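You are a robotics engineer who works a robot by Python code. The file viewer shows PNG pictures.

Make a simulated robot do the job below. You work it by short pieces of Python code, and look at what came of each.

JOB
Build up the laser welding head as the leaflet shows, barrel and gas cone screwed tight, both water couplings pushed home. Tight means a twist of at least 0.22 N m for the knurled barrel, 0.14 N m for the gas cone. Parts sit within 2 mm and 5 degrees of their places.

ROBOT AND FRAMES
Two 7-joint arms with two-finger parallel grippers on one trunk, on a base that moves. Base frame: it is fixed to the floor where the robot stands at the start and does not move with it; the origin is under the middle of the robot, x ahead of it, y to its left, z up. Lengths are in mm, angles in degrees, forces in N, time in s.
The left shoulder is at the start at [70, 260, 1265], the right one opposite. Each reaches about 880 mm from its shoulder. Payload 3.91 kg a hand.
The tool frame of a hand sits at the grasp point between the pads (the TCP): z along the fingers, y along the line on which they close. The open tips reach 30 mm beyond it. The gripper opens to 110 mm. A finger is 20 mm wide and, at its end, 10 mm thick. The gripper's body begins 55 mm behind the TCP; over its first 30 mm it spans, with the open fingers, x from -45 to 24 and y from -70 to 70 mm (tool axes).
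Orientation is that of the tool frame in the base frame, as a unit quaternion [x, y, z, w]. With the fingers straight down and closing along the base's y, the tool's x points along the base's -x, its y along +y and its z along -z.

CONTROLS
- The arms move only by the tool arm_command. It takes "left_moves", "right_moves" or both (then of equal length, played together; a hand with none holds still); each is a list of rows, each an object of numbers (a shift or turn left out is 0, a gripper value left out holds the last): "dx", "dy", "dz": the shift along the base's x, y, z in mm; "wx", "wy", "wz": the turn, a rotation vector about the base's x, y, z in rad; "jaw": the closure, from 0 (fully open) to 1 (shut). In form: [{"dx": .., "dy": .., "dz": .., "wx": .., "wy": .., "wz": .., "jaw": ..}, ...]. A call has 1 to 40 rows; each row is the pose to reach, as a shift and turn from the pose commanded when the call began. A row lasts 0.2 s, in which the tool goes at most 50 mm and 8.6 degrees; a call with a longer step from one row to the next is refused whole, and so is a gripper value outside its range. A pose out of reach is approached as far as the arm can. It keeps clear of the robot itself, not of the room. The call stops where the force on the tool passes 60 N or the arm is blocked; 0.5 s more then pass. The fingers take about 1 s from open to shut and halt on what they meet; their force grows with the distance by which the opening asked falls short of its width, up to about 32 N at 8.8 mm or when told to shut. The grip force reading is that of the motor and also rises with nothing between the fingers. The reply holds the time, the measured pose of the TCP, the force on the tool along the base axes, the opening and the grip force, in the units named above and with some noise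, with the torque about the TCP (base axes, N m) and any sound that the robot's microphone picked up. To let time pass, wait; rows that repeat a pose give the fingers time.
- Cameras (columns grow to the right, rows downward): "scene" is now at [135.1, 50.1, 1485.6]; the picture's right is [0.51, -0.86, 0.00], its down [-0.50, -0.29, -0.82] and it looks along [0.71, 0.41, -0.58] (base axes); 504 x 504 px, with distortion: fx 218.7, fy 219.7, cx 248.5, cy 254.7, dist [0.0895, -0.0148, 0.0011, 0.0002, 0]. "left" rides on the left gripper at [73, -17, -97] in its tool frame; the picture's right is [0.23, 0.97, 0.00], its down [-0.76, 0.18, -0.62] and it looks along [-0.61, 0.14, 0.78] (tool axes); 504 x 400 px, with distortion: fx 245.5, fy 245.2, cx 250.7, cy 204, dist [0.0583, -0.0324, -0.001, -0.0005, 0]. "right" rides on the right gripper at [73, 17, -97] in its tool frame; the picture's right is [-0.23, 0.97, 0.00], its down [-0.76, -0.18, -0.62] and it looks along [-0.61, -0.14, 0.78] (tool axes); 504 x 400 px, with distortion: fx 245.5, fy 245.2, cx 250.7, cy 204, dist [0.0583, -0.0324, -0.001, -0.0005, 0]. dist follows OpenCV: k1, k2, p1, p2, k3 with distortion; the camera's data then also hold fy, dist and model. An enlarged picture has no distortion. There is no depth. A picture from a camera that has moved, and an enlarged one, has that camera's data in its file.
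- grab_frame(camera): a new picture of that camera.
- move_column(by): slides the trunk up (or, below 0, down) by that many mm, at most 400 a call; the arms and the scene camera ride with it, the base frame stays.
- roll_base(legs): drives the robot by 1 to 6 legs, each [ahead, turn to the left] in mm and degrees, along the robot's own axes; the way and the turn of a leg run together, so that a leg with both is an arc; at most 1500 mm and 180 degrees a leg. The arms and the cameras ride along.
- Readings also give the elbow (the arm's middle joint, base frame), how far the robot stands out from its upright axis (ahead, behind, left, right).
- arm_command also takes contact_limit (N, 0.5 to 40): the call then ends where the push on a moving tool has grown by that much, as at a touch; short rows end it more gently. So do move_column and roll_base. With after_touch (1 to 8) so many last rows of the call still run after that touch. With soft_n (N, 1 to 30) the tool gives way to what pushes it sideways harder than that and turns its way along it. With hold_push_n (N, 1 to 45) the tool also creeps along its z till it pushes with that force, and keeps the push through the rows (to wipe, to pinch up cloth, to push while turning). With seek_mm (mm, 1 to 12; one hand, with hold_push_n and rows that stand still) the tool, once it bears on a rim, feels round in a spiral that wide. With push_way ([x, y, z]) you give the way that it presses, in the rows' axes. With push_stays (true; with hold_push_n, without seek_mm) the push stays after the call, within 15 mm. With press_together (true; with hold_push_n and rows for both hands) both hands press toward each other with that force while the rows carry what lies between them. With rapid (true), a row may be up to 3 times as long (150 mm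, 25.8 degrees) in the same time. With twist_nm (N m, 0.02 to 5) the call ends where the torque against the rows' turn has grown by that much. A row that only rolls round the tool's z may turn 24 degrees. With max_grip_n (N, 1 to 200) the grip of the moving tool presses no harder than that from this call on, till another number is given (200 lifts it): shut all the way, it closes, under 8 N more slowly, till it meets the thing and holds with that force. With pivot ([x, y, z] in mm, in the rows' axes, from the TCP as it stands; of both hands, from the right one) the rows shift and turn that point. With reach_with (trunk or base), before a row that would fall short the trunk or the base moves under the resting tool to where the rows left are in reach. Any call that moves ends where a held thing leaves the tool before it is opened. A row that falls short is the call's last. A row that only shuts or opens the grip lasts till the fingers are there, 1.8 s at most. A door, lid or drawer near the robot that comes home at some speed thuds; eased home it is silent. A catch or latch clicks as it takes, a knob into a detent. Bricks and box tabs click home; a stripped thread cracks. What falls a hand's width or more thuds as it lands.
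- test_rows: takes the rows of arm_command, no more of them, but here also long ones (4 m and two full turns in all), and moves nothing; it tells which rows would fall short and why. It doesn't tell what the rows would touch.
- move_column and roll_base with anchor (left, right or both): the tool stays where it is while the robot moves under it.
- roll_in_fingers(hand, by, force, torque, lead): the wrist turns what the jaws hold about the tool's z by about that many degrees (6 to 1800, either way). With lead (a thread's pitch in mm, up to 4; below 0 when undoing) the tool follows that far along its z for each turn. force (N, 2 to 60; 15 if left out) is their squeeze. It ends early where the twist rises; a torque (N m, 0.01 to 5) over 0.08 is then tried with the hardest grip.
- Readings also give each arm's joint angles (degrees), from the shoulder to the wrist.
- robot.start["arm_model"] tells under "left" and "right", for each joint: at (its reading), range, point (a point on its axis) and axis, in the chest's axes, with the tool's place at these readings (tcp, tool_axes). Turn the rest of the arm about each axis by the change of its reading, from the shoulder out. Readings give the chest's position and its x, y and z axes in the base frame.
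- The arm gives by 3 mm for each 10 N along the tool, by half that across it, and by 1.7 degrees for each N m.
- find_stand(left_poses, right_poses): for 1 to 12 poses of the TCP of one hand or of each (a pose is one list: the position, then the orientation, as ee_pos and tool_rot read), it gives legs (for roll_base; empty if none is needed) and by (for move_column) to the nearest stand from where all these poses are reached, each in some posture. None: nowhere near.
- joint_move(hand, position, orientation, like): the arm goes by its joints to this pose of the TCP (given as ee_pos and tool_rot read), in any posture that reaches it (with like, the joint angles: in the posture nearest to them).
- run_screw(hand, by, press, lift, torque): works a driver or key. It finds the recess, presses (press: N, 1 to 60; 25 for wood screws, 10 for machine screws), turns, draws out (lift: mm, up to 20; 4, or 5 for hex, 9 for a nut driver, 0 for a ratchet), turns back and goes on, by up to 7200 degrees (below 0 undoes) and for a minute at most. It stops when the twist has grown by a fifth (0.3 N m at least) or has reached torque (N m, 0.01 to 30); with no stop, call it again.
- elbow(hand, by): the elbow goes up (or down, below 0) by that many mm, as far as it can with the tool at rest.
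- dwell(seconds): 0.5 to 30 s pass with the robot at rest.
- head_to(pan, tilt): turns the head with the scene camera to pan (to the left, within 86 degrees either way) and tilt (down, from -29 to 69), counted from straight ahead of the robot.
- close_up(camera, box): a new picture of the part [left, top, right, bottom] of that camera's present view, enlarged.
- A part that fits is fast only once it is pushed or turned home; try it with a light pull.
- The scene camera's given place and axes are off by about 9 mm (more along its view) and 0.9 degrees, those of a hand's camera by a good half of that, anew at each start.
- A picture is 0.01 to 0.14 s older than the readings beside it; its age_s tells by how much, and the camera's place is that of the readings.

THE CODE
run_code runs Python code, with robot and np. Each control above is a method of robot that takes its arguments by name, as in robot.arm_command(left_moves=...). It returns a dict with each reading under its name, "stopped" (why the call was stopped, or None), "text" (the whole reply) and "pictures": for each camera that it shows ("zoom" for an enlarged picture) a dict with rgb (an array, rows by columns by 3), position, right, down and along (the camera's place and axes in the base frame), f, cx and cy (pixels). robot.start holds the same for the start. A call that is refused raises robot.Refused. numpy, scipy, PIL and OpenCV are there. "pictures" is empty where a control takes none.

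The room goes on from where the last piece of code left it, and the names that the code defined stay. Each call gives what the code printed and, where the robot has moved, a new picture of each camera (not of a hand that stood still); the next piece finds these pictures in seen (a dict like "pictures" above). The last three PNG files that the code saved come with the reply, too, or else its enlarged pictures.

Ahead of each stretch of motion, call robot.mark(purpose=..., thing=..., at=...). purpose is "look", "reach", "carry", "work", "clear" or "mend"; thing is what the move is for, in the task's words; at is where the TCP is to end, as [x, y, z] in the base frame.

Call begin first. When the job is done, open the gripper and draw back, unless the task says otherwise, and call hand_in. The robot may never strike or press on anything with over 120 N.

Request:
begin()

```text
The code runs in /workdir/runs/start0.
time: 0.0
left_ee_pos: [405.5, 485.4, 1219.7]
left_tool_rot: [0.0, 1.0, -0.001, 0.0]
left_contact_force: [0.5, -0.4, -0.5]
left_torque: [-0.02, 0.01, 0.0]
left_finger_gap: 109.8
left_finger_force: 0.0
left_joint angles: [-13.7, 133.1, 16.0, 110.9, -70.3, 37.5, 129.1]
left_elbow: [162.2, 528.6, 1515.8]
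right_ee_pos: [452.4, 62.3, 1211.0]
right_tool_rot: [-0.001, 1.0, 0.001, 0.001]
right_contact_force: [0.8, -0.3, 0.1]
right_torque: [0.01, -0.03, 0.0]
right_finger_gap: 109.7
right_finger_force: 0.1
right_joint angles: [130.5, -9.0, -105.1, 86.6, -70.0, 41.1, -172.4]
right_elbow: [356.2, -169.2, 1497.9]
trunk travel left (down, up): [-775.0, 165.0]
robot x, y, heading: [-0.7, 3.5, -0.0]
stands out: [500.0, 284.0, 613.0, 325.0]
chest position: [0.1, -0.5, 1264.2]
chest axes: [[1.0, 0.0, -0.0001], [0.0, 1.0, -0.0003], [0.0001, 0.0003, 1.0]]
head pan, tilt: [30.4, 35.2]
at 0 s; pictures: scene, right, left
```

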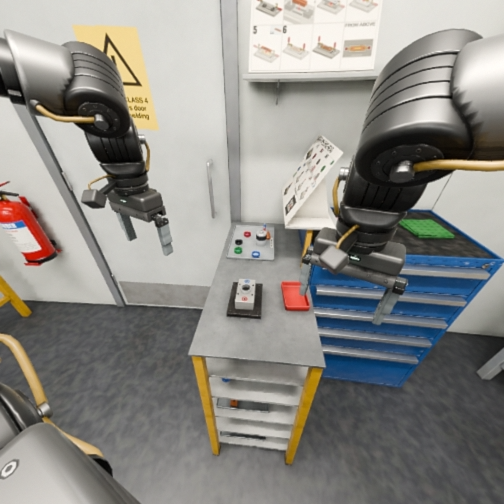

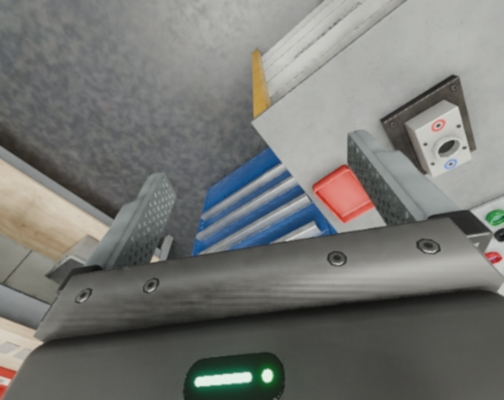

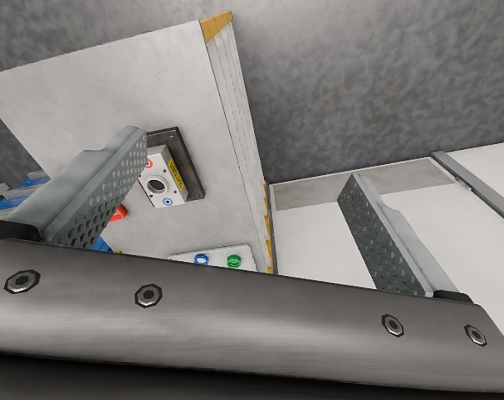

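```python
print(robot.start.keys())
for k,v in robot.start['pictures'].items():
    print(k,{a:b for a,b in v.items() if a!='rgb'})
r=robot.close_up(camera='scene',box=[270,125,360,235])
r=robot.close_up(camera='scene',box=[205,215,325,335])
r=robot.close_up(camera='scene',box=[240,0,390,110])
```

```text
dict_keys(['stopped', 'text', 'time', 'left_ee_pos', 'left_tool_rot', 'left_contact_force', 'left_torque', 'left_finger_gap', 'left_finger_force', 'left_joint angles', 'left_elbow', 'right_ee_pos', 'right_tool_rot', 'right_contact_force', 'right_torque', 'right_finger_gap', 'right_finger_force', 'right_joint angles', 'right_elbow', 'trunk travel left (down, up)', 'robot x, y, heading', 'stands out', 'chest position', 'chest axes', 'head pan, tilt', 'pictures', 'arm_model'])
scene {'position': array([ 135.1,   50.1, 1485.6]), 'right': array([ 5.056e-01, -8.628e-01,  1.000e-04]), 'down': array([-0.4973, -0.2915, -0.8172]), 'along': array([ 0.7051,  0.4131, -0.5764]), 'f': 218.7, 'cx': 248.5, 'cy': 254.7, 'fy': 219.7, 'dist': array([ 0.0895, -0.0148,  0.0011,  0.0002,  0.    ]), 'model': 'radial', 'age_s': 0.045}
right {'position': array([ 379.6,   79.3, 1308.3]), 'right': array([ 2.285e-01,  9.735e-01, -6.000e-04]), 'down': array([ 0.761 , -0.1783,  0.6238]), 'along': array([ 0.6072, -0.1429, -0.7816]), 'f': 245.5, 'cx': 250.7, 'cy': 204.0, 'fy': 245.2, 'dist': array([ 0.0583, -0.0324, -0.001 , -0.0005,  0.    ]), 'model': 'radial', 'age_s': 0.029}
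left {'position': array([ 333.9,  468.6, 1318.6]), 'right': array([-0.2274,  0.9738,  0.0011]), 'down': array([0.7618, 0.1772, 0.623 ]), 'along': array([ 0.6066,  0.1425, -0.7822]), 'f': 245.5, 'cx': 250.7, 'cy': 204.0, 'fy': 245.2, 'dist': array([ 0.0583, -0.0324, -0.001 , -0.0005,  0.    ]), 'model': 'radial', 'age_s': 0.05}
at 0 s; pictures: 002_zoom.png, 003_zoom.png, 004_zoom.png
```

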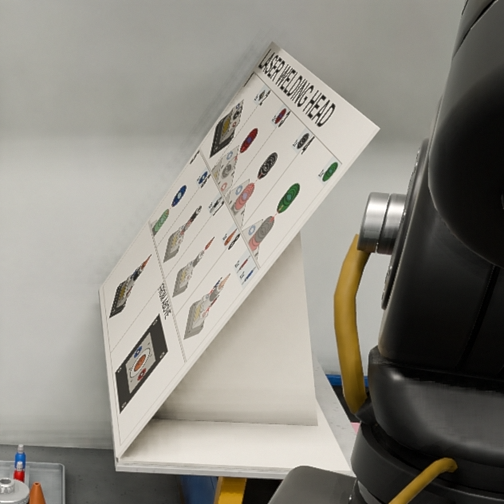

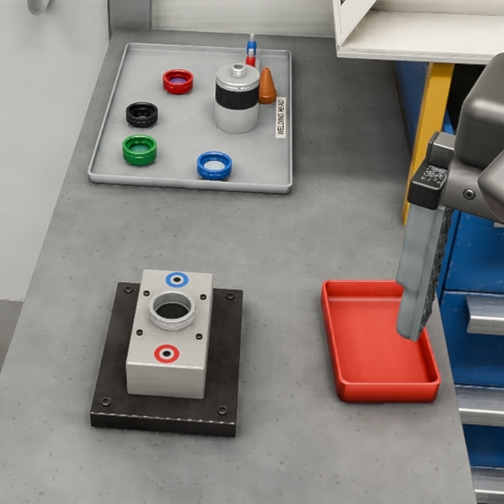

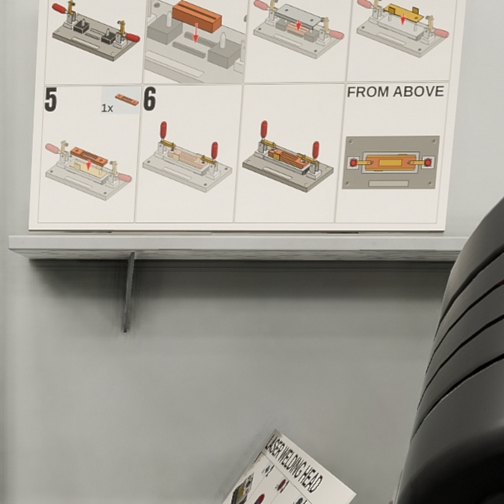

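```python
import cv2, os
from PIL import Image
from scipy.spatial.transform import Rotation as R
def ray(p,u,v):
    K=np.array([[p['f'],0,p['cx']],[0,p.get('fy',p['f']),p['cy']],[0,0,1.]])
    d=np.array(p.get('dist',np.zeros(5)),float) if p.get('dist',None) is not None else np.zeros(5)
    xy=cv2.undistortPointsIter(np.array([[[u,v]]],float),K,d,None,None,(3,100,1e-9))[0,0]
    w=xy[0]*np.array(p['right'])+xy[1]*np.array(p['down'])+np.array(p['along'])
    return np.array(p['position'],float),w/np.linalg.norm(w)
def onz(p,u,v,z):
    o,w=ray(p,u,v); return o+w*(z-o[2])/w[2]
def proj(p,X):
    X=np.atleast_2d(np.array(X,float))-p['position']
    c=np.stack([X@p['right'],X@p['down'],X@p['along']],1)
    K=np.array([[p['f'],0,p['cx']],[0,p.get('fy',p['f']),p['cy']],[0,0,1.]])
    d=np.array(p.get('dist',np.zeros(5)),float) if p.get('dist',None) is not None else np.zeros(5)
    return cv2.projectPoints(c,np.zeros(3),np.zeros(3),K,d)[0][:,0]
def tri(obs):
    A=np.zeros((3,3));b=np.zeros(3);rs=[]
    for p,u,v in obs:
        o,w=ray(p,u,v);M=np.eye(3)-np.outer(w,w);A+=M;b+=M@o;rs.append((o,w))
    X=np.linalg.solve(A,b)
    return X,[float(np.linalg.norm(np.cross(X-o,w))) for o,w in rs]
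def zoom(cam,box):
    return robot.close_up(camera=cam,box=[int(b) for b in box])['pictures']['zoom']
def save(a,name): Image.fromarray(np.asarray(a).astype(np.uint8)).save(name)
zl1=zoom('scene',[275,130,355,210])
zl2=zoom('scene',[270,160,350,240])
zt=zoom('scene',[215,205,295,285])
print({a:b for a,b in zl1.items() if a!='rgb'}, zl1['rgb'].shape)
```

```text
{'position': array([ 135.1,   50.1, 1485.6]), 'right': array([ 5.056e-01, -8.628e-01,  1.000e-04]), 'down': array([-0.4973, -0.2915, -0.8172]), 'along': array([ 0.7051,  0.4131, -0.5764]), 'f': 1407.5, 'cx': -166.1, 'cy': 781.6, 'age_s': 0.045} (504, 504, 3)
at 0 s; pictures: 005_zoom.png, 006_zoom.png, 007_zoom.png
```

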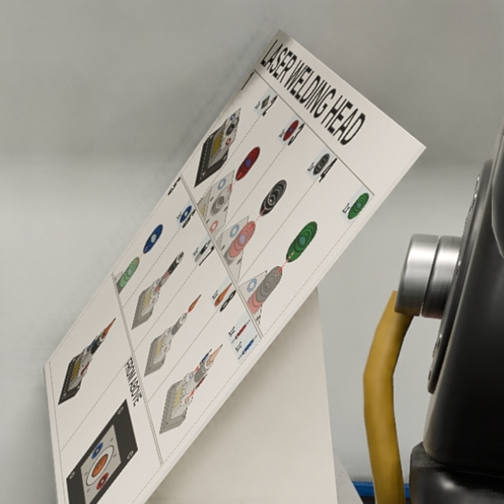

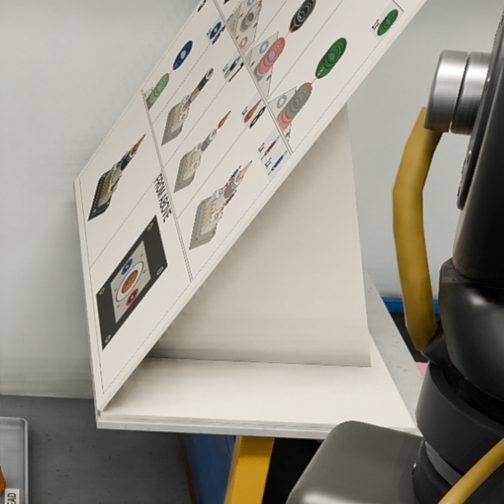

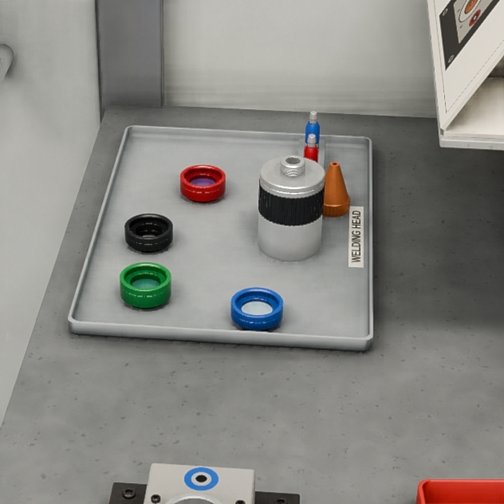

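```python
o,w=ray(zl2,101,411)
br=proj(zl1,o+w*1000)[0]; print(br)
src=np.float32([[278,31],[425,148],br,[44,362]])
W,H=1100,1100
Hm=cv2.getPerspectiveTransform(src,np.float32([[0,0],[W,0],[W,H],[0,H]]))
a=cv2.warpPerspective(zl1['rgb'],Hm,(W,H),flags=cv2.INTER_CUBIC)
src2=np.float32([proj(zl2,ray(zl1,*s)[0]+1000*ray(zl1,*s)[1])[0] for s in src])
Hm2=cv2.getPerspectiveTransform(src2,np.float32([[0,0],[W,0],[W,H],[0,H]]))
b=cv2.warpPerspective(zl2['rgb'],Hm2,(W,H),flags=cv2.INTER_CUBIC)
m=a.sum(2)==0
a[m]=b[m]
save(a,'leaf.png')
```

```text
[ 71.40094009 595.92039586]
at 0 s; pictures: leaf.png
```

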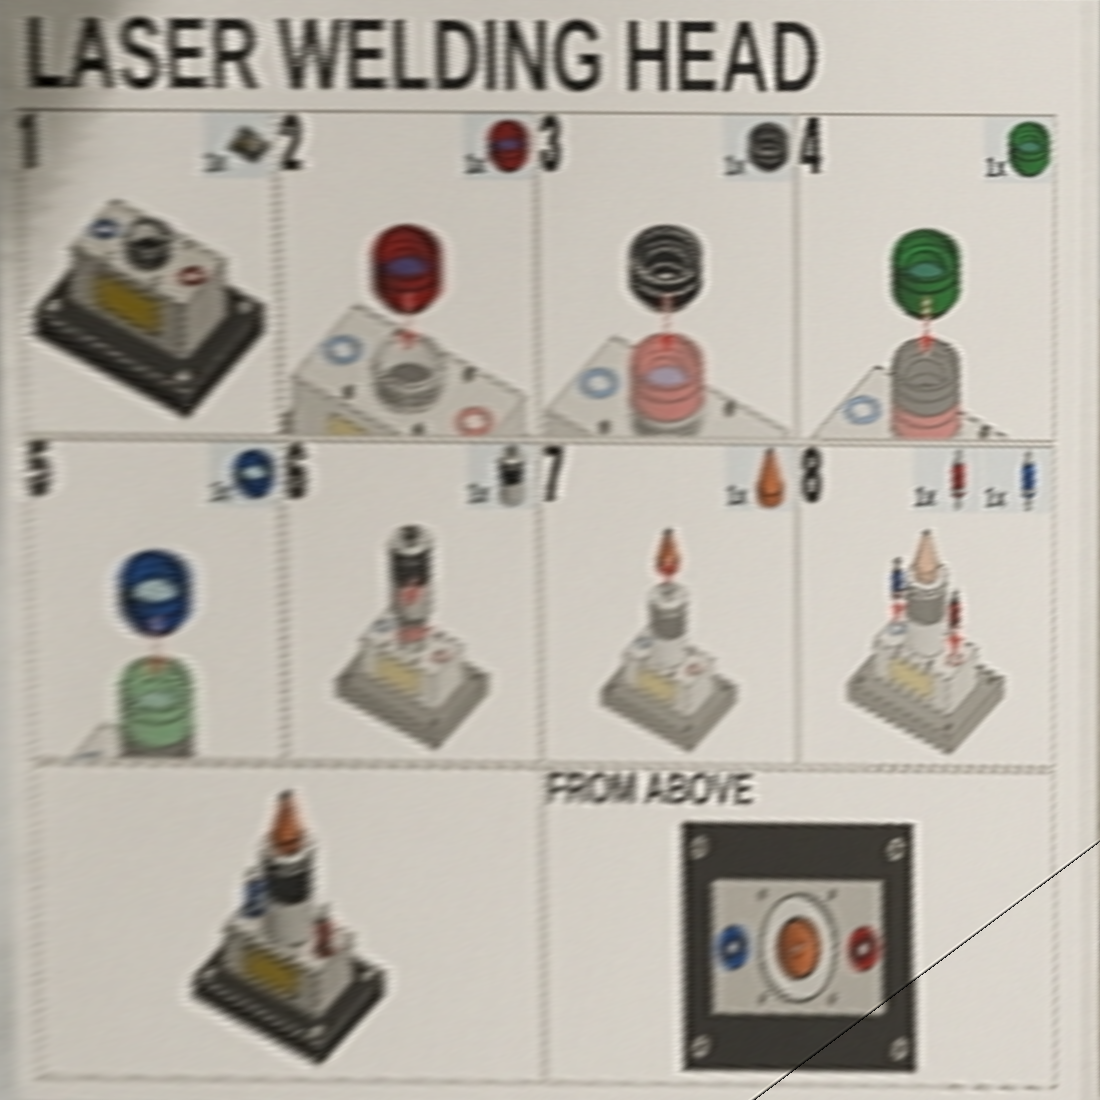

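```python
zs=zoom('scene',[215,262,279,326])
zr=zoom('right',[375,70,495,190])
zl=zoom('left',[120,115,220,215])
for z in (zs,zr,zl): print({a:b for a,b in z.items() if a!='rgb'}, z['rgb'].shape)
```

```text
{'position': array([ 135.1,   50.1, 1485.6]), 'right': array([ 5.056e-01, -8.628e-01,  1.000e-04]), 'down': array([-0.4973, -0.2915, -0.8172]), 'along': array([ 0.7051,  0.4131, -0.5764]), 'f': 1725.9, 'cx': 263.5, 'cy': -53.9, 'age_s': 0.045} (504, 504, 3)
{'position': array([ 379.6,   79.3, 1308.3]), 'right': array([ 2.285e-01,  9.735e-01, -6.000e-04]), 'down': array([ 0.761 , -0.1783,  0.6238]), 'along': array([ 0.6072, -0.1429, -0.7816]), 'f': 825.1, 'cx': -354.2, 'cy': 440.5, 'age_s': 0.029} (396, 504, 3)
{'position': array([ 333.9,  468.6, 1318.6]), 'right': array([-0.2274,  0.9738,  0.0011]), 'down': array([0.7618, 0.1772, 0.623 ]), 'along': array([ 0.6066,  0.1425, -0.7822]), 'f': 977.6, 'cx': 569.1, 'cy': 351.5, 'age_s': 0.05} (396, 504, 3)
at 0 s; pictures: 008_zoom.png, 009_zoom.png, 010_zoom.png
```

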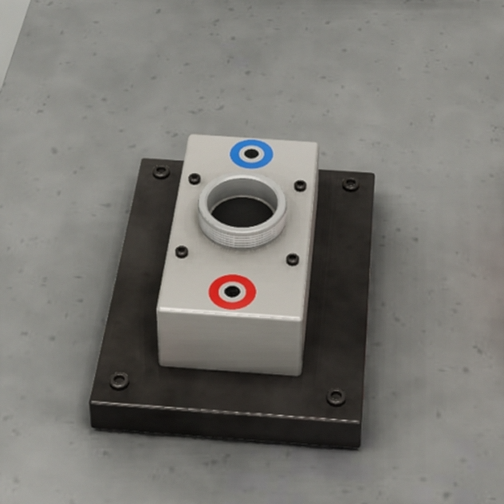

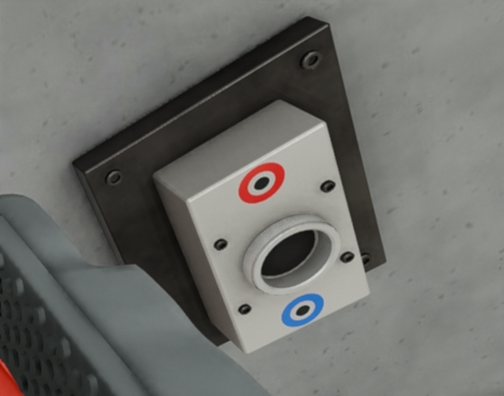

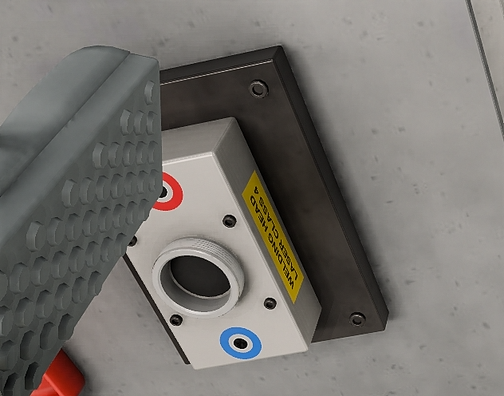

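```python
np.set_printoptions(precision=1,suppress=True)
P={}
P['red']=tri([(zs,232,291.5),(zr,261.5,183),(zl,162,191.5)])
P['blue']=tri([(zs,251,153.5),(zr,302.5,310),(zl,240.5,343.5)])
P['collar']=tri([(zs,242.5,203),(zr,296,258.5),(zl,195,280.5)])
P['sNL']=tri([(zs,181,252),(zr,327.5,186),(zl,229,221.5)])
P['sFL']=tri([(zs,194.5,178),(zr,347,257.5),(zl,270,304)])
P['sFR']=tri([(zs,300,185),(zr,244,309),(zl,176,320.5)])
P['bNL']=tri([(zs,119.5,379),(zr,310.5,61),(zl,258,89)])
P['bFL']=tri([(zs,161,171.5),(zl,357,319)])
P['bNR']=tri([(zs,336.5,396),(zr,114,178)])
for k,v in P.items(): print(k,v[0],np.array(v[1]))
print(tri([(zr,261.5,183),(zl,162,191.5)]),tri([(zr,302.5,310),(zl,240.5,343.5)]))
print(robot.start['arm_model'])
```

```text
red [596.  335.9 915.6] [1.2 0.7 0.5]
blue [677.7 373.9 916.4] [1.1 0.7 1.4]
collar [635.4 354.  927.5] [0.6 0.5 0.1]
sNL [604.1 367.1 917.1] [1.6 0.8 0.8]
sFL [648.6 387.9 916.9] [1.3 0.7 1. ]
sFR [668.8 341.8 917.9] [0.9 0.6 1.3]
bNL [554.5 369.6 878.8] [1.5 2.2 1. ]
bFL [676.9 428.  880.4] [0.9 0.9]
bNR [597.2 283.7 875.6] [1.3 1.3]
(array([596.3, 335.8, 916.3]), [0.12111974894020659, 0.12111974894017923]) (array([678.3, 373.5, 916.4]), [0.9125801787537997, 0.9125801787538173])
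{'left': {'at': [-13.68, 133.15, 15.99, 110.87, -70.32, 37.52, 129.14], 'range': [[-66.0, 170.0], [-23.0, 147.0], [-147.0, 147.0], [2.0, 144.0], [-84.0, 84.0], [-115.0, 115.0], [-172.0, 172.0]], 'point': [[69.8, 187.5, 0.1], [69.8, 259.8, 0.1], [88.2, 342.6, 75.6], [161.4, 530.0, 250.7], [376.4, 447.9, 207.7], [406.3, 484.5, 146.2], [406.4, 484.6, 91.2]], 'axis': [[0.0, -1.0, -0.0003], [0.9716, 0.0001, -0.2364], [-0.1617, -0.7295, -0.6646], [0.1018, 0.6576, -0.7465], [-0.5008, -0.6145, -0.6096], [-0.7751, 0.6318, -0.0002], [-0.0006, -0.0005, 1.0]], 'slides': [False, False, False, False, False, False, False], 'tcp': [406.4, 484.6, -43.8], 'tool_axes': [[-1.0, 0.0008, -0.0006], [0.0008, 1.0, 0.0005], [0.0006, 0.0005, -1.0]]}, 'right': {'at': [130.51, -9.02, -105.12, 86.57, -69.97, 41.15, -172.4], 'range': [[-66.0, 170.0], [-23.0, 147.0], [-147.0, 147.0], [2.0, 144.0], [-84.0, 84.0], [-115.0, 115.0], [-172.0, 172.0]], 'point': [[69.8, -188.1, 0.0], [69.8, -260.5, 0.0], [155.1, -242.7, 72.9], [355.6, -171.6, 233.6], [401.8, 54.5, 194.3], [452.3, 61.3, 135.9], [452.4, 61.3, 80.9]], 'axis': [[0.0, -1.0, -0.0003], [0.6496, 0.0002, -0.7602], [0.7508, 0.1567, 0.6416], [-0.6582, 0.2575, 0.7074], [0.7462, 0.0994, 0.6582], [-0.1323, 0.9912, 0.0003], [0.0002, 0.0003, -1.0]], 'slides': [False, False, False, False, False, False, False], 'tcp': [452.4, 61.4, -54.1], 'tool_axes': [[-1.0, 0.0, -0.0002], [0.0, 1.0, 0.0003], [0.0002, 0.0003, -1.0]]}}
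at 0 s; pictures: none, as the robot has not moved
```

```python
print('plate corner top NL',tri([(zs,90,402),(zr,328,23),(zl,272,58)]))
print('plate corner bot NL',tri([(zs,92,428),(zr,307,16),(zl,282,45)]))
print('plate corner bot NR',tri([(zs,360,448),(zr,71,163)]))
S0=robot.start['pictures']['scene']
zb=862
for n,(u,v) in dict(benchNL=(188,354),benchNR=(325,367),benchFL=(232,222),benchFR=(300,229)).items(): print(n,onz(S0,u,v,zb))
for n,(u,v,z) in dict(red=(203,177,880),black=(149,226,880),green=(146,276,880),blue=(257,301,880),barrel=(290,243,865),cone=(335,207,865),trayNL=(70,322,875),trayNR=(372,340,875),trayFL=(125,127,875),trayFR=(372,138,875)).items(): print(n,onz(zt,u,v,z))
z1=zoom('scene',[228,222,278,262])
z2=zoom('right',[424,160,504,280])
z3=zoom('left',[160,220,280,300])
```

```text
plate corner top NL (array([538.9, 374.9, 876.3]), [1.5384977455872981, 2.3434184015835275, 1.1421580056233913])
plate corner bot NL (array([539.4, 375.5, 858.5]), [1.8018328473265044, 2.7043878197170765, 1.1347346928809663])
plate corner bot NR (array([594.4, 270. , 852.1]), [1.8888510606871298, 1.8888510606871922])
benchNL [367.4 394.6 862. ]
benchNR [535.8  35.  862. ]
benchFL [1150.5  764.6  862. ]
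benchFR [1277.   367.6  862. ]
red [1051.4  595.1  880. ]
black [957.8 592.  880. ]
green [893.1 553.7 880. ]
blue [907.1 461.4 880. ]
barrel [1015.   488.8  865. ]
cone [1087.   482.3  865. ]
trayNL [817.1 573.7 875. ]
trayNR [912.  366.2 875. ]
trayFL [1103.7  711.9  875. ]
trayFR [1201.9  500.9  875. ]
at 0 s; pictures: 011_zoom.png, 012_zoom.png, 013_zoom.png
```

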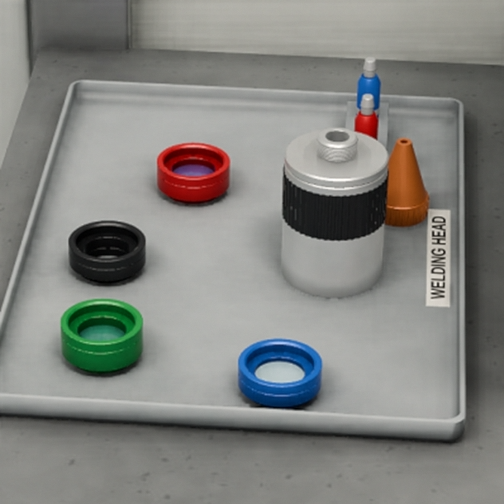

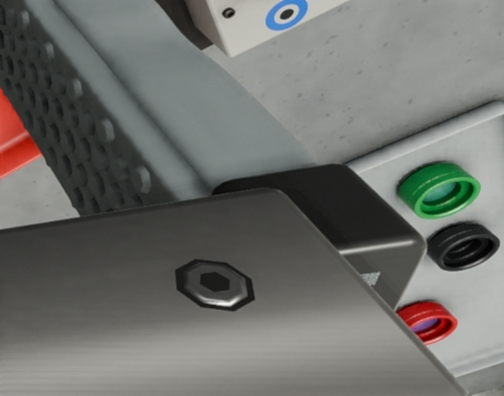

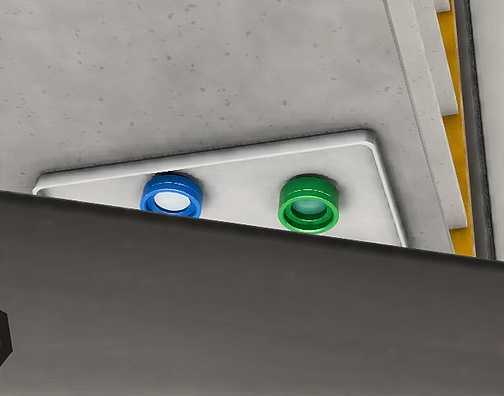

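```python
th=np.radians(25.3); e1=np.array([np.cos(th),np.sin(th),0]); e2=np.array([-np.sin(th),np.cos(th),0])
def st(X): return np.array([X@e1,X@e2,X[2]])
def xy(s,t,z=0): return s*e1+t*e2+np.array([0,0,z])
for n,(u,v) in dict(doorL=(126,306),doorR=(200,309),wallL=(30,300),yleg=(28,316),legNL=(216,455),legNR=(290,463),fl1=(60,400),fl2=(130,490),fl3=(0,335)).items():
    X=onz(S0,u,v,0); print(n,X,st(X))
print('green',tri([(z1,102,318),(z2,445,197),(z3,308,212)]))
print('blue',tri([(z1,280,361),(z3,170,203)]))
print('black',tri([(z1,107,240),(z2,467,251)]))
print('red',tri([(z1,193,161),(z2,427,327)]))
def qdown(yaw):  # fingers down; yaw=0 is the start orientation
    return (R.from_euler('z',yaw,degrees=True)*R.from_quat([0,1,0,0])).as_quat()
pts=[[635,354,940],[635,354,1100],[1051,595,880],[893,554,880],[907,461,880],[1087,482,890],[1150,540,900]]
for yaw in (-65,-30):
    print(robot.find_stand(left_poses=[list(p)+list(qdown(yaw)) for p in pts]))
    print(robot.find_stand(right_poses=[list(p)+list(qdown(yaw)) for p in pts]))
z=zoom('scene',[0,130,260,390])
```

```text
doorL [ 754.3 1643.1    0. ] [1384.2 1163.2    0. ]
doorR [1039.2 1066.8    0. ] [1395.4  520.4    0. ]
wallL [ 413.  2407.2    0. ] [1402.1 1999.8    0. ]
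yleg [ 324.5 2215.5    0. ] [1240.2 1864.3    0. ]
legNL [376.1 380.    0. ] [502.4 182.9   0. ]
legNR [537.6  50.6   0. ] [ 507.7 -184.     0. ]
fl1 [ 128.7 1325.6    0. ] [ 682.8 1143.5    0. ]
fl2 [ 97.2 649.3   0. ] [365.3 545.4   0. ]
fl3 [ 152.  2177.5    0. ] [1068.  1903.7    0. ]
green (array([892.4, 550.8, 879.6]), [3.810108938866445, 3.627963999529832, 0.9434954325433451])
blue (array([902.5, 459.3, 882.4]), [0.8733859521643307, 0.8733859521642429])
black (array([993.5, 616.7, 851.4]), [2.259817095572605, 2.259817095572928])
red (array([1097. ,  624. ,  847.6]), [2.7135937832953885, 2.713593783295248])
{'stopped': None, 'text': 'legs: [[0.0, -16.7], [783.0, 0.0], [0.0, 16.7]]\nby: -100.0', 'legs': [[0.0, -16.7], [783.0, 0.0], [0.0, 16.7]], 'by': -100.0, 'pictures': {}}
{'stopped': None, 'text': 'legs: [[0.0, 56.3], [1081.7, 0.0], [0.0, -56.3]]\nby: 0.0', 'legs': [[0.0, 56.3], [1081.7, 0.0], [0.0, -56.3]], 'by': 0.0, 'pictures': {}}
{'stopped': None, 'text': 'legs: [[0.0, -16.7], [783.0, 0.0], [0.0, 16.7]]\nby: -100.0', 'legs': [[0.0, -16.7], [783.0, 0.0], [0.0, 16.7]], 'by': -100.0, 'pictures': {}}
{'stopped': None, 'text': 'legs: [[0.0, 56.3], [1081.7, 0.0], [0.0, -56.3]]\nby: 0.0', 'legs': [[0.0, 56.3], [1081.7, 0.0], [0.0, -56.3]], 'by': 0.0, 'pictures': {}}
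at 0 s; pictures: scene, 018_zoom.png
```

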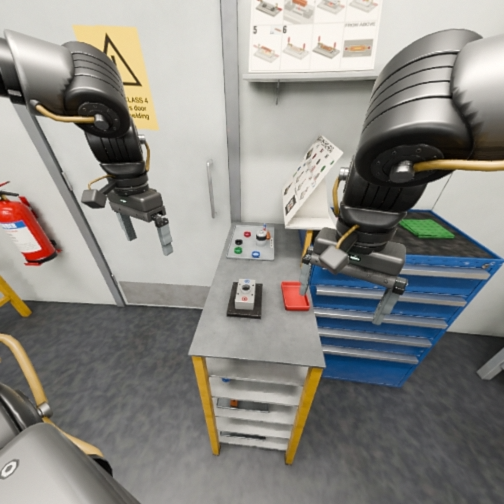

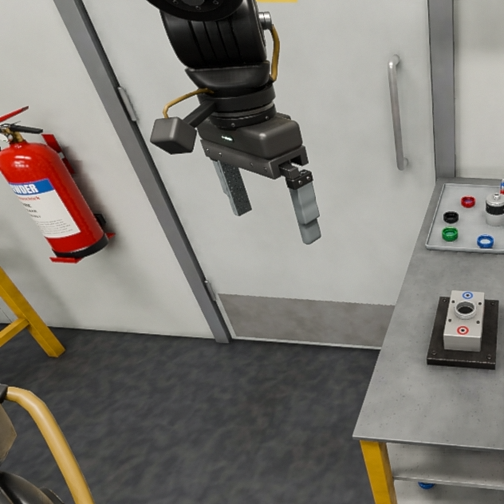

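```python
AM=robot.start['arm_model']
def fk(hand,q,full=False):
    m=AM[hand]; Rm=np.eye(3); t=np.zeros(3); pts=[]; axs=[]
    for i in range(7):
        p=np.array(m['point'][i]); a=np.array(m['axis'][i]); a=a/np.linalg.norm(a)
        pts.append(Rm@p+t); axs.append(Rm@a)
        Ri=R.from_rotvec(a*np.radians(q[i]-m['at'][i])).as_matrix()
        t=Rm@(p-Ri@p)+t; Rm=Rm@Ri
    pos=Rm@np.array(m['tcp'])+t; Rt=Rm@np.array(m['tool_axes']).T
    return (pos,Rt,np.array(pts),np.array(axs)) if full else (pos,Rt)
def ik(hand,pos,Rt,q0,it=100,pull=0.0):
    q=np.array(q0,float); rg=np.array(AM[hand]['range']); mid=rg.mean(1); half=(rg[:,1]-rg[:,0])/2
    for k in range(it):
        p,Rc,pts,axs=fk(hand,q,True)
        e=np.r_[pos-p,200*R.from_matrix(Rt@Rc.T).as_rotvec()]
        J=np.vstack([np.cross(axs,p-pts).T,200*axs.T])
        if np.linalg.norm(e)<0.3 and (pull==0 or k>30): break
        n=np.linalg.norm(e); e=e*min(1,60/max(n,1e-9))
        Jp=J.T@np.linalg.inv(J@J.T+25*np.eye(6))
        g=-pull*((q-mid)/half)**5
        dq=Jp@e+(np.eye(7)-Jp@J)@g
        q=np.clip(q+np.degrees(dq),rg[:,0],rg[:,1])
    p,Rc,pts,axs=fk(hand,q,True)
    return q,np.linalg.norm(pos-p),np.degrees(np.linalg.norm(R.from_matrix(Rt@Rc.T).as_rotvec())),pts
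for h in('left','right'):
    p,Rt,pts,ax=fk(h,AM[h]['at'],True); print(h,np.linalg.norm(pts[3]-pts[1]),np.linalg.norm(pts[5]-pts[3]))
    for q4 in (2,20,60,144):
        q=list(AM[h]['at']); q[3]=q4; p,Rt,pts,ax=fk(h,q,True); print(q4,np.linalg.norm(pts[5]-pts[1]))
def onS(p,u,v,s):
    o,w=ray(p,u,v); return st(o+w*(s-o@e1)/(w@e1))
print('shelf L',onS(S0,243,77,1390),onS(S0,243,77,1290),'bracket',onS(S0,277,98,1390))
print('handle',onS(S0,209,160,1340),onS(S0,213,217,1340))
for z in (950,1000,1050):
    print(z,'stand corners',st(onz(zl2,98,425,z)),st(onz(zl2,76,182,z)),st(onz(zl2,415,430,z)))
def Rd(yaw): return (R.from_euler('z',yaw,degrees=True)*R.from_quat([0,1,0,0])).as_matrix()
def rob(s,t,z,s0,t0,zc): return np.array([t0-t,s-s0,z-zc])
for (s0,t0,zc) in [(740,540,1265),(740,540,1165),(700,530,1200)]:
    print(s0,t0,zc); q=AM['left']['at']
    for n,(s,t,z) in dict(red=(1204,89,900),body=(725,49,970),green=(1044,119,900),barrel=(1126,8,950),bodyhi=(725,49,1120),coup=(1280,-10,930)).items():
        q,ep,er,pts=ik('left',rob(s,t,z,s0,t0,zc),Rd(0),q,pull=0.1)
        print(' ',n,q,round(ep,1),round(er,1),'elbow s,t,z',np.array([s0+pts[3][1],t0-pts[3][0],zc+pts[3][2]]))
```

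```text
left 379.73538154878327 270.12313858683046
2 641.8328034534251
20 642.2696857183605
60 589.9868845118446
144 289.4288557630983
right 379.6759276014217 270.44147241131486
2 642.1394844157377
20 642.5813737017127
60 590.2617592953549
144 289.36899153788954
shelf L [1390.   122.2 1540.8] [1290.   111.4 1536.4] bracket [1390.   -30.5 1470.5]
handle [1340.   298.4 1221.5] [1340.   309.8  903.6]
950 stand corners [1153.2 -110.8  950. ] [1735.9 -113.3  950. ] [1167.1 -361.7  950. ]
1000 stand corners [1058.9 -101.6 1000. ] [1587.2 -103.9 1000. ] [1071.6 -329.1 1000. ]
1050 stand corners [ 964.7  -92.5 1050. ] [1438.6  -94.5 1050. ] [ 976.  -296.5 1050. ]
740 540 1265
  red [-65.2 131.7  20.3 104.8 -37.6   4.7 138.3] 0.0 0.0 elbow s,t,z [1275.1  222.2 1348. ]
  body [-66.  147.   63.5 109.6 -60.5   3.  172. ] 254.1 16.8 elbow s,t,z [1182.7  160.9 1387.8]
  green [-66.  147.   30.7 121.2 -39.8  -7.7 166.2] 40.7 4.7 elbow s,t,z [1192.6  161.6 1373.5]
  barrel [-66.  142.6  33.3  96.8 -46.4  13.6 145.5] 8.3 0.8 elbow s,t,z [1216.   175.5 1368.1]
  bodyhi [-61.8 147.   72.6 107.3 -66.8  19.4 172. ] 202.8 14.7 elbow s,t,z [1181.1  172.  1414.7]
  coup [-66.  138.3  18.2  75.7 -35.8  27.5 127.7] 29.5 2.9 elbow s,t,z [1244.2  194.1 1355.9]
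740 540 1165
  red [-49.1 129.   21.6 110.4 -50.1  11.9 138.6] 0.0 0.0 elbow s,t,z [1286.7  264.6 1305.1]
  body [-66.  147.   69.7 108.5 -64.9  13.5 172. ] 211.4 13.3 elbow s,t,z [1181.6  161.5 1290.9]
  green [-58.2 142.1  39.2 127.7 -52.    2.9 169.6] 0.0 0.0 elbow s,t,z [1216.6  193.3 1308.4]
  barrel [-55.2 140.9  36.9  99.6 -56.9  21.3 144.3] 0.0 0.0 elbow s,t,z [1223.8  205.1 1319.1]
  bodyhi [-51.7 147.   75.9 101.6 -70.2  32.1 172. ] 197.6 19.4 elbow s,t,z [1180.7  203.8 1366.3]
  coup [-57.9 135.3  25.6  77.4 -54.2  30.  119.5] 0.0 0.0 elbow s,t,z [1256.6  219.6 1289.2]
700 530 1200
  red [-51.7 125.8  17.  106.2 -46.2  10.3 132. ] 0.0 0.0 elbow s,t,z [1261.6  262.6 1318.7]
  body [-66.  147.   66.9 111.8 -63.4   9.7 172. ] 181.9 11.8 elbow s,t,z [1142.   151.2 1324.5]
  green [-59.9 138.   31.9 126.4 -47.9  -1.8 162.2] 0.0 0.0 elbow s,t,z [1200.9  194.3 1323.9]
  barrel [-56.8 137.6  31.4  98.7 -52.5  18.8 140. ] 0.0 0.0 elbow s,t,z [1202.9  202.8 1337.3]
  bodyhi [-54.4 147.   74.8 107.  -69.6  28.3 172. ] 158.0 15.0 elbow s,t,z [1140.8  184.3 1387.9]
  coup [-62.  133.   22.6  72.8 -49.6  30.6 115.7] 0.0 0.0 elbow s,t,z [1228.3  211.2 1300.5]
at 0 s; pictures: none, as the robot has not moved
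```

```python
import time
rng=np.random.default_rng(0)
def sols(hand,pos,Rt,n=14):
    rg=np.array(AM[hand]['range']); out=[]
    for i in range(n):
        q0=rng.uniform(rg[:,0],rg[:,1])*0.8
        q,ep,er,pts=ik(hand,pos,Rt,q0,it=60,pull=0.15)
        if ep<1 and er<0.5 and not any(np.abs(q-o[0]).max()<15 for o in out): out.append((q,pts))
    return out
t0_=time.time()
s0,t0,zc=720,540,1200
for hand in ('left',):
  for n,(s,t,z) in dict(red=(1204,89,900),body=(725,49,970),green=(1044,119,900)).items():
    for yaw in (0,-40):
      for q,pts in sols(hand,rob(s,t,z,s0,t0,zc),Rd(yaw),10):
        print(hand,n,yaw,q,'elbow',np.array([s0+pts[3][1],t0-pts[3][0],zc+pts[3][2]]))
print(time.time()-t0_)
```

```text
left red 0 [-55.  126.2  23.2 106.5 -49.3   9.4 134.2] elbow [1277.8  262.6 1310.8]
left red 0 [  99.1   65.9 -110.5  103.3  -77.3    0.8  126.8] elbow [1313.5  289.9 1218.2]
left red -40 [-52.7 129.9  16.3 107.  -42.9  10.7  96.1] elbow [1264.6  253.7 1327.5]
left red -40 [ 106.7   64.4 -122.1  104.1  -71.8    2.9   88.1] elbow [1309.8  286.2 1238.2]
left red -40 [104.3  -1.5 118.2 105.5  59.7   6.8 127.8] elbow [ 996.8   99.2 1279.6]
left red -40 [117.5   8.7 139.7 107.6  32.2  12.5 119.7] elbow [1056.8  130.2 1350.8]
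left red -40 [  94.3   66.5 -103.4  102.9  -80.4   -0.4   86.2] elbow [1314.8  291.5 1206.5]
left body 0 [ 127.6  -13.8 -143.8   99.1  -23.4   28.1 -158.3] elbow [ 871.6  167.3 1401.9]
left body -40 [ 107.3   -0.4 -108.9   93.8  -69.8   16.   144.2] elbow [ 947.7  106.  1302.9]
left green 0 [ 100.1   49.7 -113.3  124.5  -73.4   -3.3  163. ] elbow [1250.2  205.9 1235.2]
left green 0 [-60.9 141.8  33.  125.3 -46.7  -1.  165.1] elbow [1200.5  188.5 1327.1]
left green -40 [  94.9   50.9 -105.2  124.3  -78.8   -3.8  122.7] elbow [1254.6  208.5 1214.5]
left green -40 [117.  -16.1 142.5 125.4  40.   -0.6 133.5] elbow [ 892.6  130.5 1345.7]
left green -40 [-60.8 142.   32.8 125.3 -46.5  -1.  125.1] elbow [1199.8  188.3 1327.9]
1.112004041671753
at 0 s; pictures: none, as the robot has not moved
```

```python
robot.mark(purpose='look',thing='floor on the way to the bench side',at=[405,485,1220])
r=robot.head_to(pan=82,tilt=42)
print(r['text'])
```

```text
time: 1.6
left_ee_pos: [405.5, 485.4, 1219.7]
left_tool_rot: [0.0, 1.0, -0.001, 0.0]
left_contact_force: [-1.1, 0.1, -0.1]
left_torque: [0.03, -0.02, -0.01]
left_finger_gap: 109.8
left_finger_force: 0.1
left_joint angles: [-13.7, 133.1, 16.0, 110.9, -70.3, 37.5, 129.1]
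left_elbow: [162.2, 528.6, 1515.8]
right_ee_pos: [452.5, 62.3, 1211.0]
right_tool_rot: [-0.001, 1.0, 0.001, 0.001]
right_contact_force: [-0.5, 0.6, 0.6]
right_torque: [0.02, 0.0, -0.03]
right_finger_gap: 109.7
right_finger_force: 0.1
right_joint angles: [130.5, -9.0, -105.1, 86.6, -70.0, 41.1, -172.4]
right_elbow: [356.2, -169.2, 1497.9]
trunk travel left (down, up): [-775.0, 165.0]
robot x, y, heading: [-0.7, 3.5, -0.0]
stands out: [500.0, 284.0, 614.0, 325.0]
chest position: [0.1, -0.5, 1264.2]
chest axes: [[1.0, 0.0, -0.0002], [0.0, 1.0, -0.0003], [0.0002, 0.0003, 1.0]]
head pan, tilt: [82.0, 41.9]
at 2 s; pictures: scene
```

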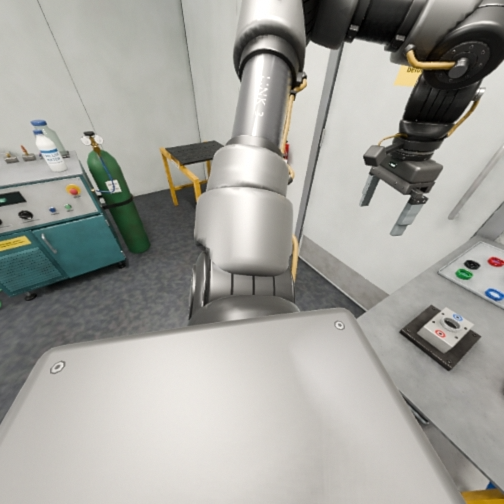

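```python
S1=seen['scene']
for n,(u,v) in dict(bottle=(138,252),cartR=(122,268),cartL=(30,302),cartL2=(0,308),table=(176,206),fl=(100,325),fl2=(5,400)).items():
    X=onz(S1,u,v,0); print(n,X,st(X))
ql=np.array(r['left_joint angles'])
for tgt,yaw in [((400,300,1200),0),((400,330,1180),-30),((420,380,1180),-30),((380,300,1150),-45)]:
    print(tgt,yaw)
    for q,pts in sols('left',np.array(tgt)-[0,0,1264.2],Rd(yaw),30): print('  ',q,'elbow',pts[3]+[0,0,1264])
```

```text
bottle [-800.4 1912.9    0. ] [  93.9 2071.4    0. ]
cartR [-889.9 1700.4    0. ] [ -77.9 1917.6    0. ]
cartL [-1453.8  1416.6     0. ] [-708.9 1902.     0. ]
cartL2 [-1627.8  1392.1     0. ] [-876.8 1954.2    0. ]
table [-522.7 2798.1    0. ] [ 723.3 2753.1    0. ]
fl [-875.1 1120.2    0. ] [-312.5 1386.7    0. ]
fl2 [-1203.1   726.4     0. ] [-777.2 1170.9    0. ]
(400, 300, 1200) 0
   [ 140.1   44.8 -115.3  128.7  -77.9   34.   169.8] elbow [ 264.9  506.3 1477.1]
   [-29.9 140.1  48.1 128.9 -64.4  34.6 170.2] elbow [ 239.6  484.8 1518.5]
(400, 330, 1180) -30
   [-27.3 138.8  38.5 129.4 -60.5  31.4 135.7] elbow [ 227.6  494.4 1517.6]
   [154.1 -15.4 144.  129.7  32.1  32.1 139.3] elbow [ 253.9  176.8 1585.7]
   [ 139.2   49.1 -118.1  129.1  -79.2   30.6  135.1] elbow [ 256.3  527.8 1458.1]
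   [-44.3 129.7  67.5 129.1 -83.2  30.5 135.1] elbow [ 262.6  532.5 1444.9]
(420, 380, 1180) -30
   [ 141.5   52.4 -124.9  121.3  -82.2   29.2  121.6] elbow [ 239.9  543.9 1449.9]
   [144.2 -15.2 128.3 122.9  45.1  33.4 136.8] elbow [ 302.9  183.7 1554.1]
   [-28.2 133.9  36.5 122.1 -67.6  31.2 122.8] elbow [ 221.9  519.5 1495.7]
   [-19.9 146.4  14.8 122.9 -45.   33.4 125.3] elbow [ 206.7  462.6 1554.5]
(380, 300, 1150) -45
   [-26.3 146.4  30.6 136.2 -46.   25.1 130.2] elbow [ 237.3  455.8 1542.9]
   [ 134.    47.3 -114.2  136.7  -75.4   26.6  131.6] elbow [ 278.1  518.9 1447.6]
   [151.7 -20.1 145.2 136.1  34.9  24.7 125.6] elbow [ 263.4  146.3 1570.4]
   [-35.5 137.6  48.7 136.5 -62.5  25.8 131. ] elbow [ 257.7  497.9 1492.6]
at 2 s; pictures: none, as the robot has not moved
```

```python
qr=np.array(r['right_joint angles'])
def Rtilt(yaw,tilt): # tilt: tool z leans away from the camera side (toward the camera's view)
    return R.from_euler('z',yaw,degrees=True).as_matrix()@R.from_euler('y',-tilt,degrees=True).as_matrix()@Rd(0)
camR=dict(p=np.array([73,17,-97.]),right=np.array([-0.2285,0.9735,0]),down=np.array([-0.761,-0.1783,-0.6238]),along=np.array([-0.6072,-0.1429,0.7816]))
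def camat(c,pos,Rt): return dict(position=pos+Rt@c['p'],right=Rt@c['right'],down=Rt@c['down'],along=Rt@c['along'],f=245.5,fy=245.2,cx=250.7,cy=204,dist=[0.0583,-0.0324,-0.001,-0.0005,0])
zc=1180
for tgt,yaw,tilt in [((470,-140,1030),90,25),((420,-140,1030),70,25),((400,-130,1030),60,25),((380,-120,1040),50,20),((430,-150,1020),75,35)]:
    Rt=Rtilt(yaw,tilt); c=camat(camR,np.array(tgt,float),Rt)
    print(tgt,yaw,tilt,Rt[:,2]*10,'cam',c['position'],proj(c,[[491,45,930],[491,45,1060]]).ravel())
    for q,pts in sols('right',np.array(tgt)-[0,0,zc],Rt,24): print('  ',q,'elbow',pts[3]+[0,0,zc])
```

```text
(470, -140, 1030) 90 25 [ 0.   4.2 -9.1] cam [ 453.  -247.2 1087.1] [256.8 198.1 269.5 300.3]
   [107.8  38.5 -96.8 118.2 -61.5  17.5  86.4] elbow [ 371.3 -471.8 1272.7]
   [ 128.9   31.  -131.8  119.5  -30.9   20.9   91.2] elbow [ 344.7 -435.3 1375. ]
   [-54.1 147.   53.5 119.3 -36.   20.5  90.3] elbow [ 348.5 -445.7 1359.3]
(420, -140, 1030) 70 25 [ 1.4  4.  -9.1] cam [ 367.4 -234.9 1087.1] [270.9 200.  286.2 299.5]
   [108.6  40.1 -93.1 135.4 -63.6   4.6 119.7] elbow [ 363.4 -480.6 1277.3]
   [-49.7 146.3  53.5 135.2 -36.4   3.8 118.7] elbow [ 332.1 -450.1 1378.5]
(400, -130, 1030) 60 25 [ 2.1  3.7 -9.1] cam [ 331.7 -214.3 1087.1] [279.4 198.1 296.7 298.1]
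   [112.7  36.1 -96.  141.9 -63.1  -1.4 138.7] elbow [ 369.9 -458.4 1302.3]
(380, -120, 1040) 50 20 [ 2.2  2.6 -9.4] cam [ 301.6 -187.  1106.2] [289.7 204.3 309.  303.5]
   [ 125.    26.9 -106.1  144.   -57.2    0.1  158.2] elbow [ 362.  -405.2 1374.5]
(430, -150, 1020) 75 35 [ 1.5  5.5 -8.2] cam [ 383.7 -257.1 1057.6] [263.8 181.5 279.3 278. ]
   [-45.8 144.2  35.2 134.  -14.7   2.4 103.1] elbow [ 314.9 -467.4 1383.2]
   [ 95.1  48.9 -82.1 134.2 -61.7   3.  104.2] elbow [ 340.3 -525.5 1208.4]
   [134.5 -19.6 145.3 134.3  72.1   3.3 101. ] elbow [ 346.1 -150.1 1415.8]
at 2 s; pictures: none, as the robot has not moved
```

```python
def quat(Rm): return [float(x) for x in R.from_matrix(Rm).as_quat()]
def show(r,h='left'):
    print('t',r['time'],'stopped',r['stopped'])
    for hh in (['left','right'] if h=='both' else [h]):
        print(hh,'pos',r[hh+'_ee_pos'],'rot',r[hh+'_tool_rot'],'F',r[hh+'_contact_force'],'T',r[hh+'_torque'],'gap',r[hh+'_finger_gap'],'gf',r[hh+'_finger_force'])
        print('   q',r[hh+'_joint angles'],'elbow',r[hh+'_elbow'])
    ex=[l for l in r['text'].split('\n') if not any(l.startswith(k) for k in ('left_','right_','time','trunk travel','robot x','stands out','chest','head pan'))]
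    if ex: print('   extra:',ex)
for q,pts in sols('left',np.array([400,380,1180])-[0,0,1264.2],Rd(-25),30): print('  ',q,'elbow',pts[3]+[0,0,1264])
robot.mark(purpose='reach',thing='red lens ring (ready the left arm for the tray)',at=[400,380,1180])
r=robot.joint_move(hand='left',position=[400,380,1180],orientation=quat(Rd(-25)),like=[145,48,-130,125,-75,30,125])
show(r)
```

```text
[145.1 -16.1 126.5 126.8  44.9  32.5 138.5] elbow [ 297.   178.7 1557.4]
   [-22.7 135.2  30.  126.4 -62.3  31.4 130.3] elbow [ 202.3  515.4 1511.8]
   [ 142.8   54.6 -123.5  125.8  -83.2   29.8  129.2] elbow [ 228.6  553.1 1445.6]
   [133.8 -21.6 109.2 126.4  63.7  31.4 139.7] elbow [ 338.6  147.7 1507.8]
t 7.7 stopped None
left pos [400.1, 381.4, 1180.2] rot [0.216, 0.976, -0.001, 0.001] F [-0.6, -0.2, -0.6] T [0.04, 0.0, -0.01] gap 109.8 gf 0.0
   q [150.3, 51.0, -136.0, 126.3, -74.3, 30.4, 129.8] elbow [215.8, 540.1, 1475.0]
at 8 s; pictures: scene, left
```

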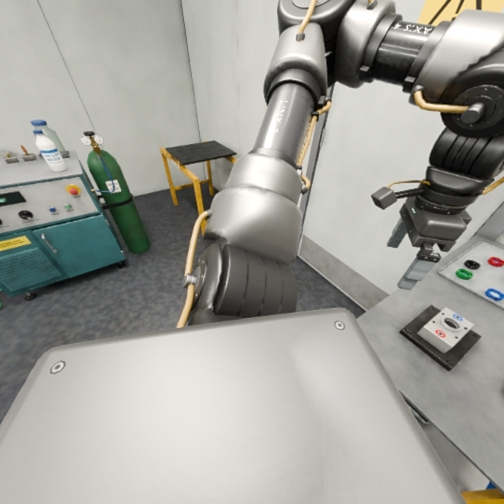

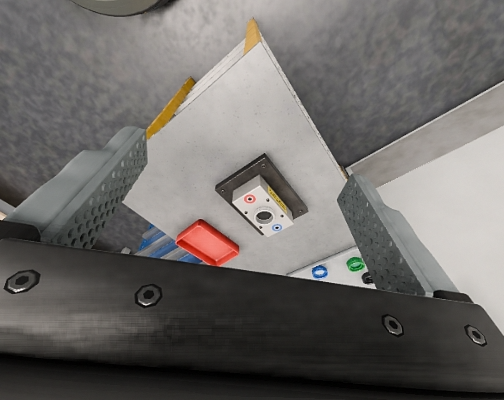

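```python
L1=seen['left']
for z in (50,200,300): print(z,[onz(L1,u,v,z) for u,v in [(72,0),(100,12),(130,13),(165,0)]])
robot.mark(purpose='clear',thing='right hand out of the way, ready beside the head body',at=[485,-150,1120])
r=robot.joint_move(hand='right',position=[485,-150,1120],orientation=quat(Rtilt(90,25)),like=[125,31,-125,116,-40,21,88])
show(r,'right'); print(r['stands out'])
```

```text
50 [array([ 180.4, -261.2,   50. ]), array([ 235.8, -177.8,   50. ]), array([262.2, -65.9,  50. ]), array([253.3,  83. ,  50. ])]
200 [array([ 198.3, -180.9,  200. ]), array([ 247. , -107.7,  200. ]), array([270.2,  -9.5, 200. ]), array([262.4, 121.3, 200. ])]
300 [array([ 210.3, -127.3,  300. ]), array([254.5, -60.9, 300. ]), array([275.5,  28.2, 300. ]), array([268.4, 146.8, 300. ])]
t 12.9 stopped None
right pos [485.4, -149.7, 1119.6] rot [0.691, -0.69, -0.151, -0.152] F [-0.2, 0.3, -0.5] T [-0.04, 0.02, -0.02] gap 109.7 gf 0.2
   q [122.5, 35.4, -120.2, 115.9, -43.2, 22.6, 86.3] elbow [353.9, -459.2, 1425.6]
[555.0, 284.0, 620.0, 535.0]
at 13 s; pictures: scene, right
```

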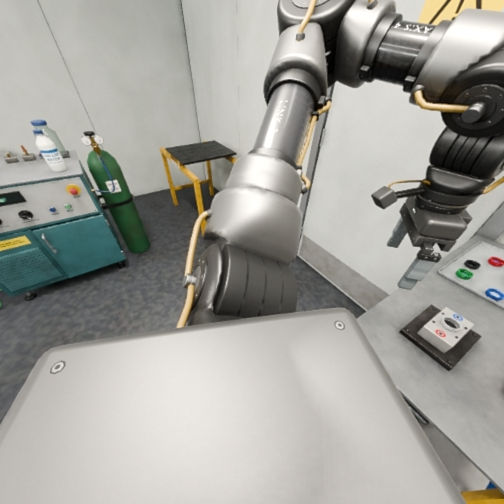

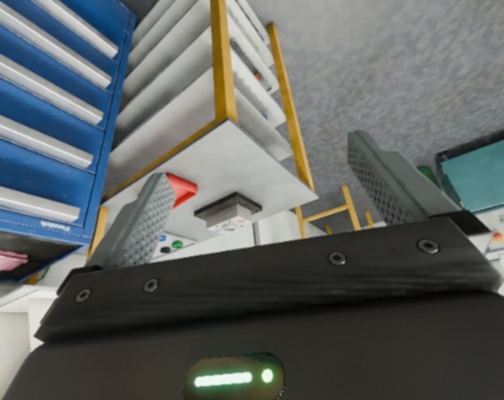

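```python
Rr=193
print(xy(690,540))
robot.mark(purpose='reach',thing='parts tray and head body (drive to the bench side)',at=[float(v) for v in xy(1071,240,1180)])
r=robot.roll_base(legs=[[0,91.3],[788,0],[Rr*np.radians(156),-156]])
show(r,'both'); b=r['robot x, y, heading']; print(b,st(np.array([b[0],b[1],0])),b[2]-25.3)
```

```text
[393.  783.1   0. ]
t 27.8 stopped None
left pos [906.5, 648.1, 1179.7] rot [0.724, 0.69, 0.0, 0.001] F [0.2, -0.6, 0.0] T [0.01, 0.03, 0.03] gap 109.8 gf 0.0
   q [150.2, 51.1, -135.7, 126.2, -74.5, 30.5, 129.6] elbow [987.1, 880.7, 1472.5]
right pos [447.9, 367.2, 1118.8] rot [-0.191, 0.958, 0.042, 0.21] F [-0.2, 0.6, -0.3] T [0.0, -0.03, 0.04] gap 109.7 gf 0.1
   q [122.3, 35.5, -120.0, 115.9, -43.4, 22.6, 86.1] elbow [114.0, 373.4, 1423.0]
   extra: ['cut short: leg 3']
[402.4, 873.9, -67.7] [737.3 618.1   0. ] -93.0
at 28 s; pictures: scene, right, left
```

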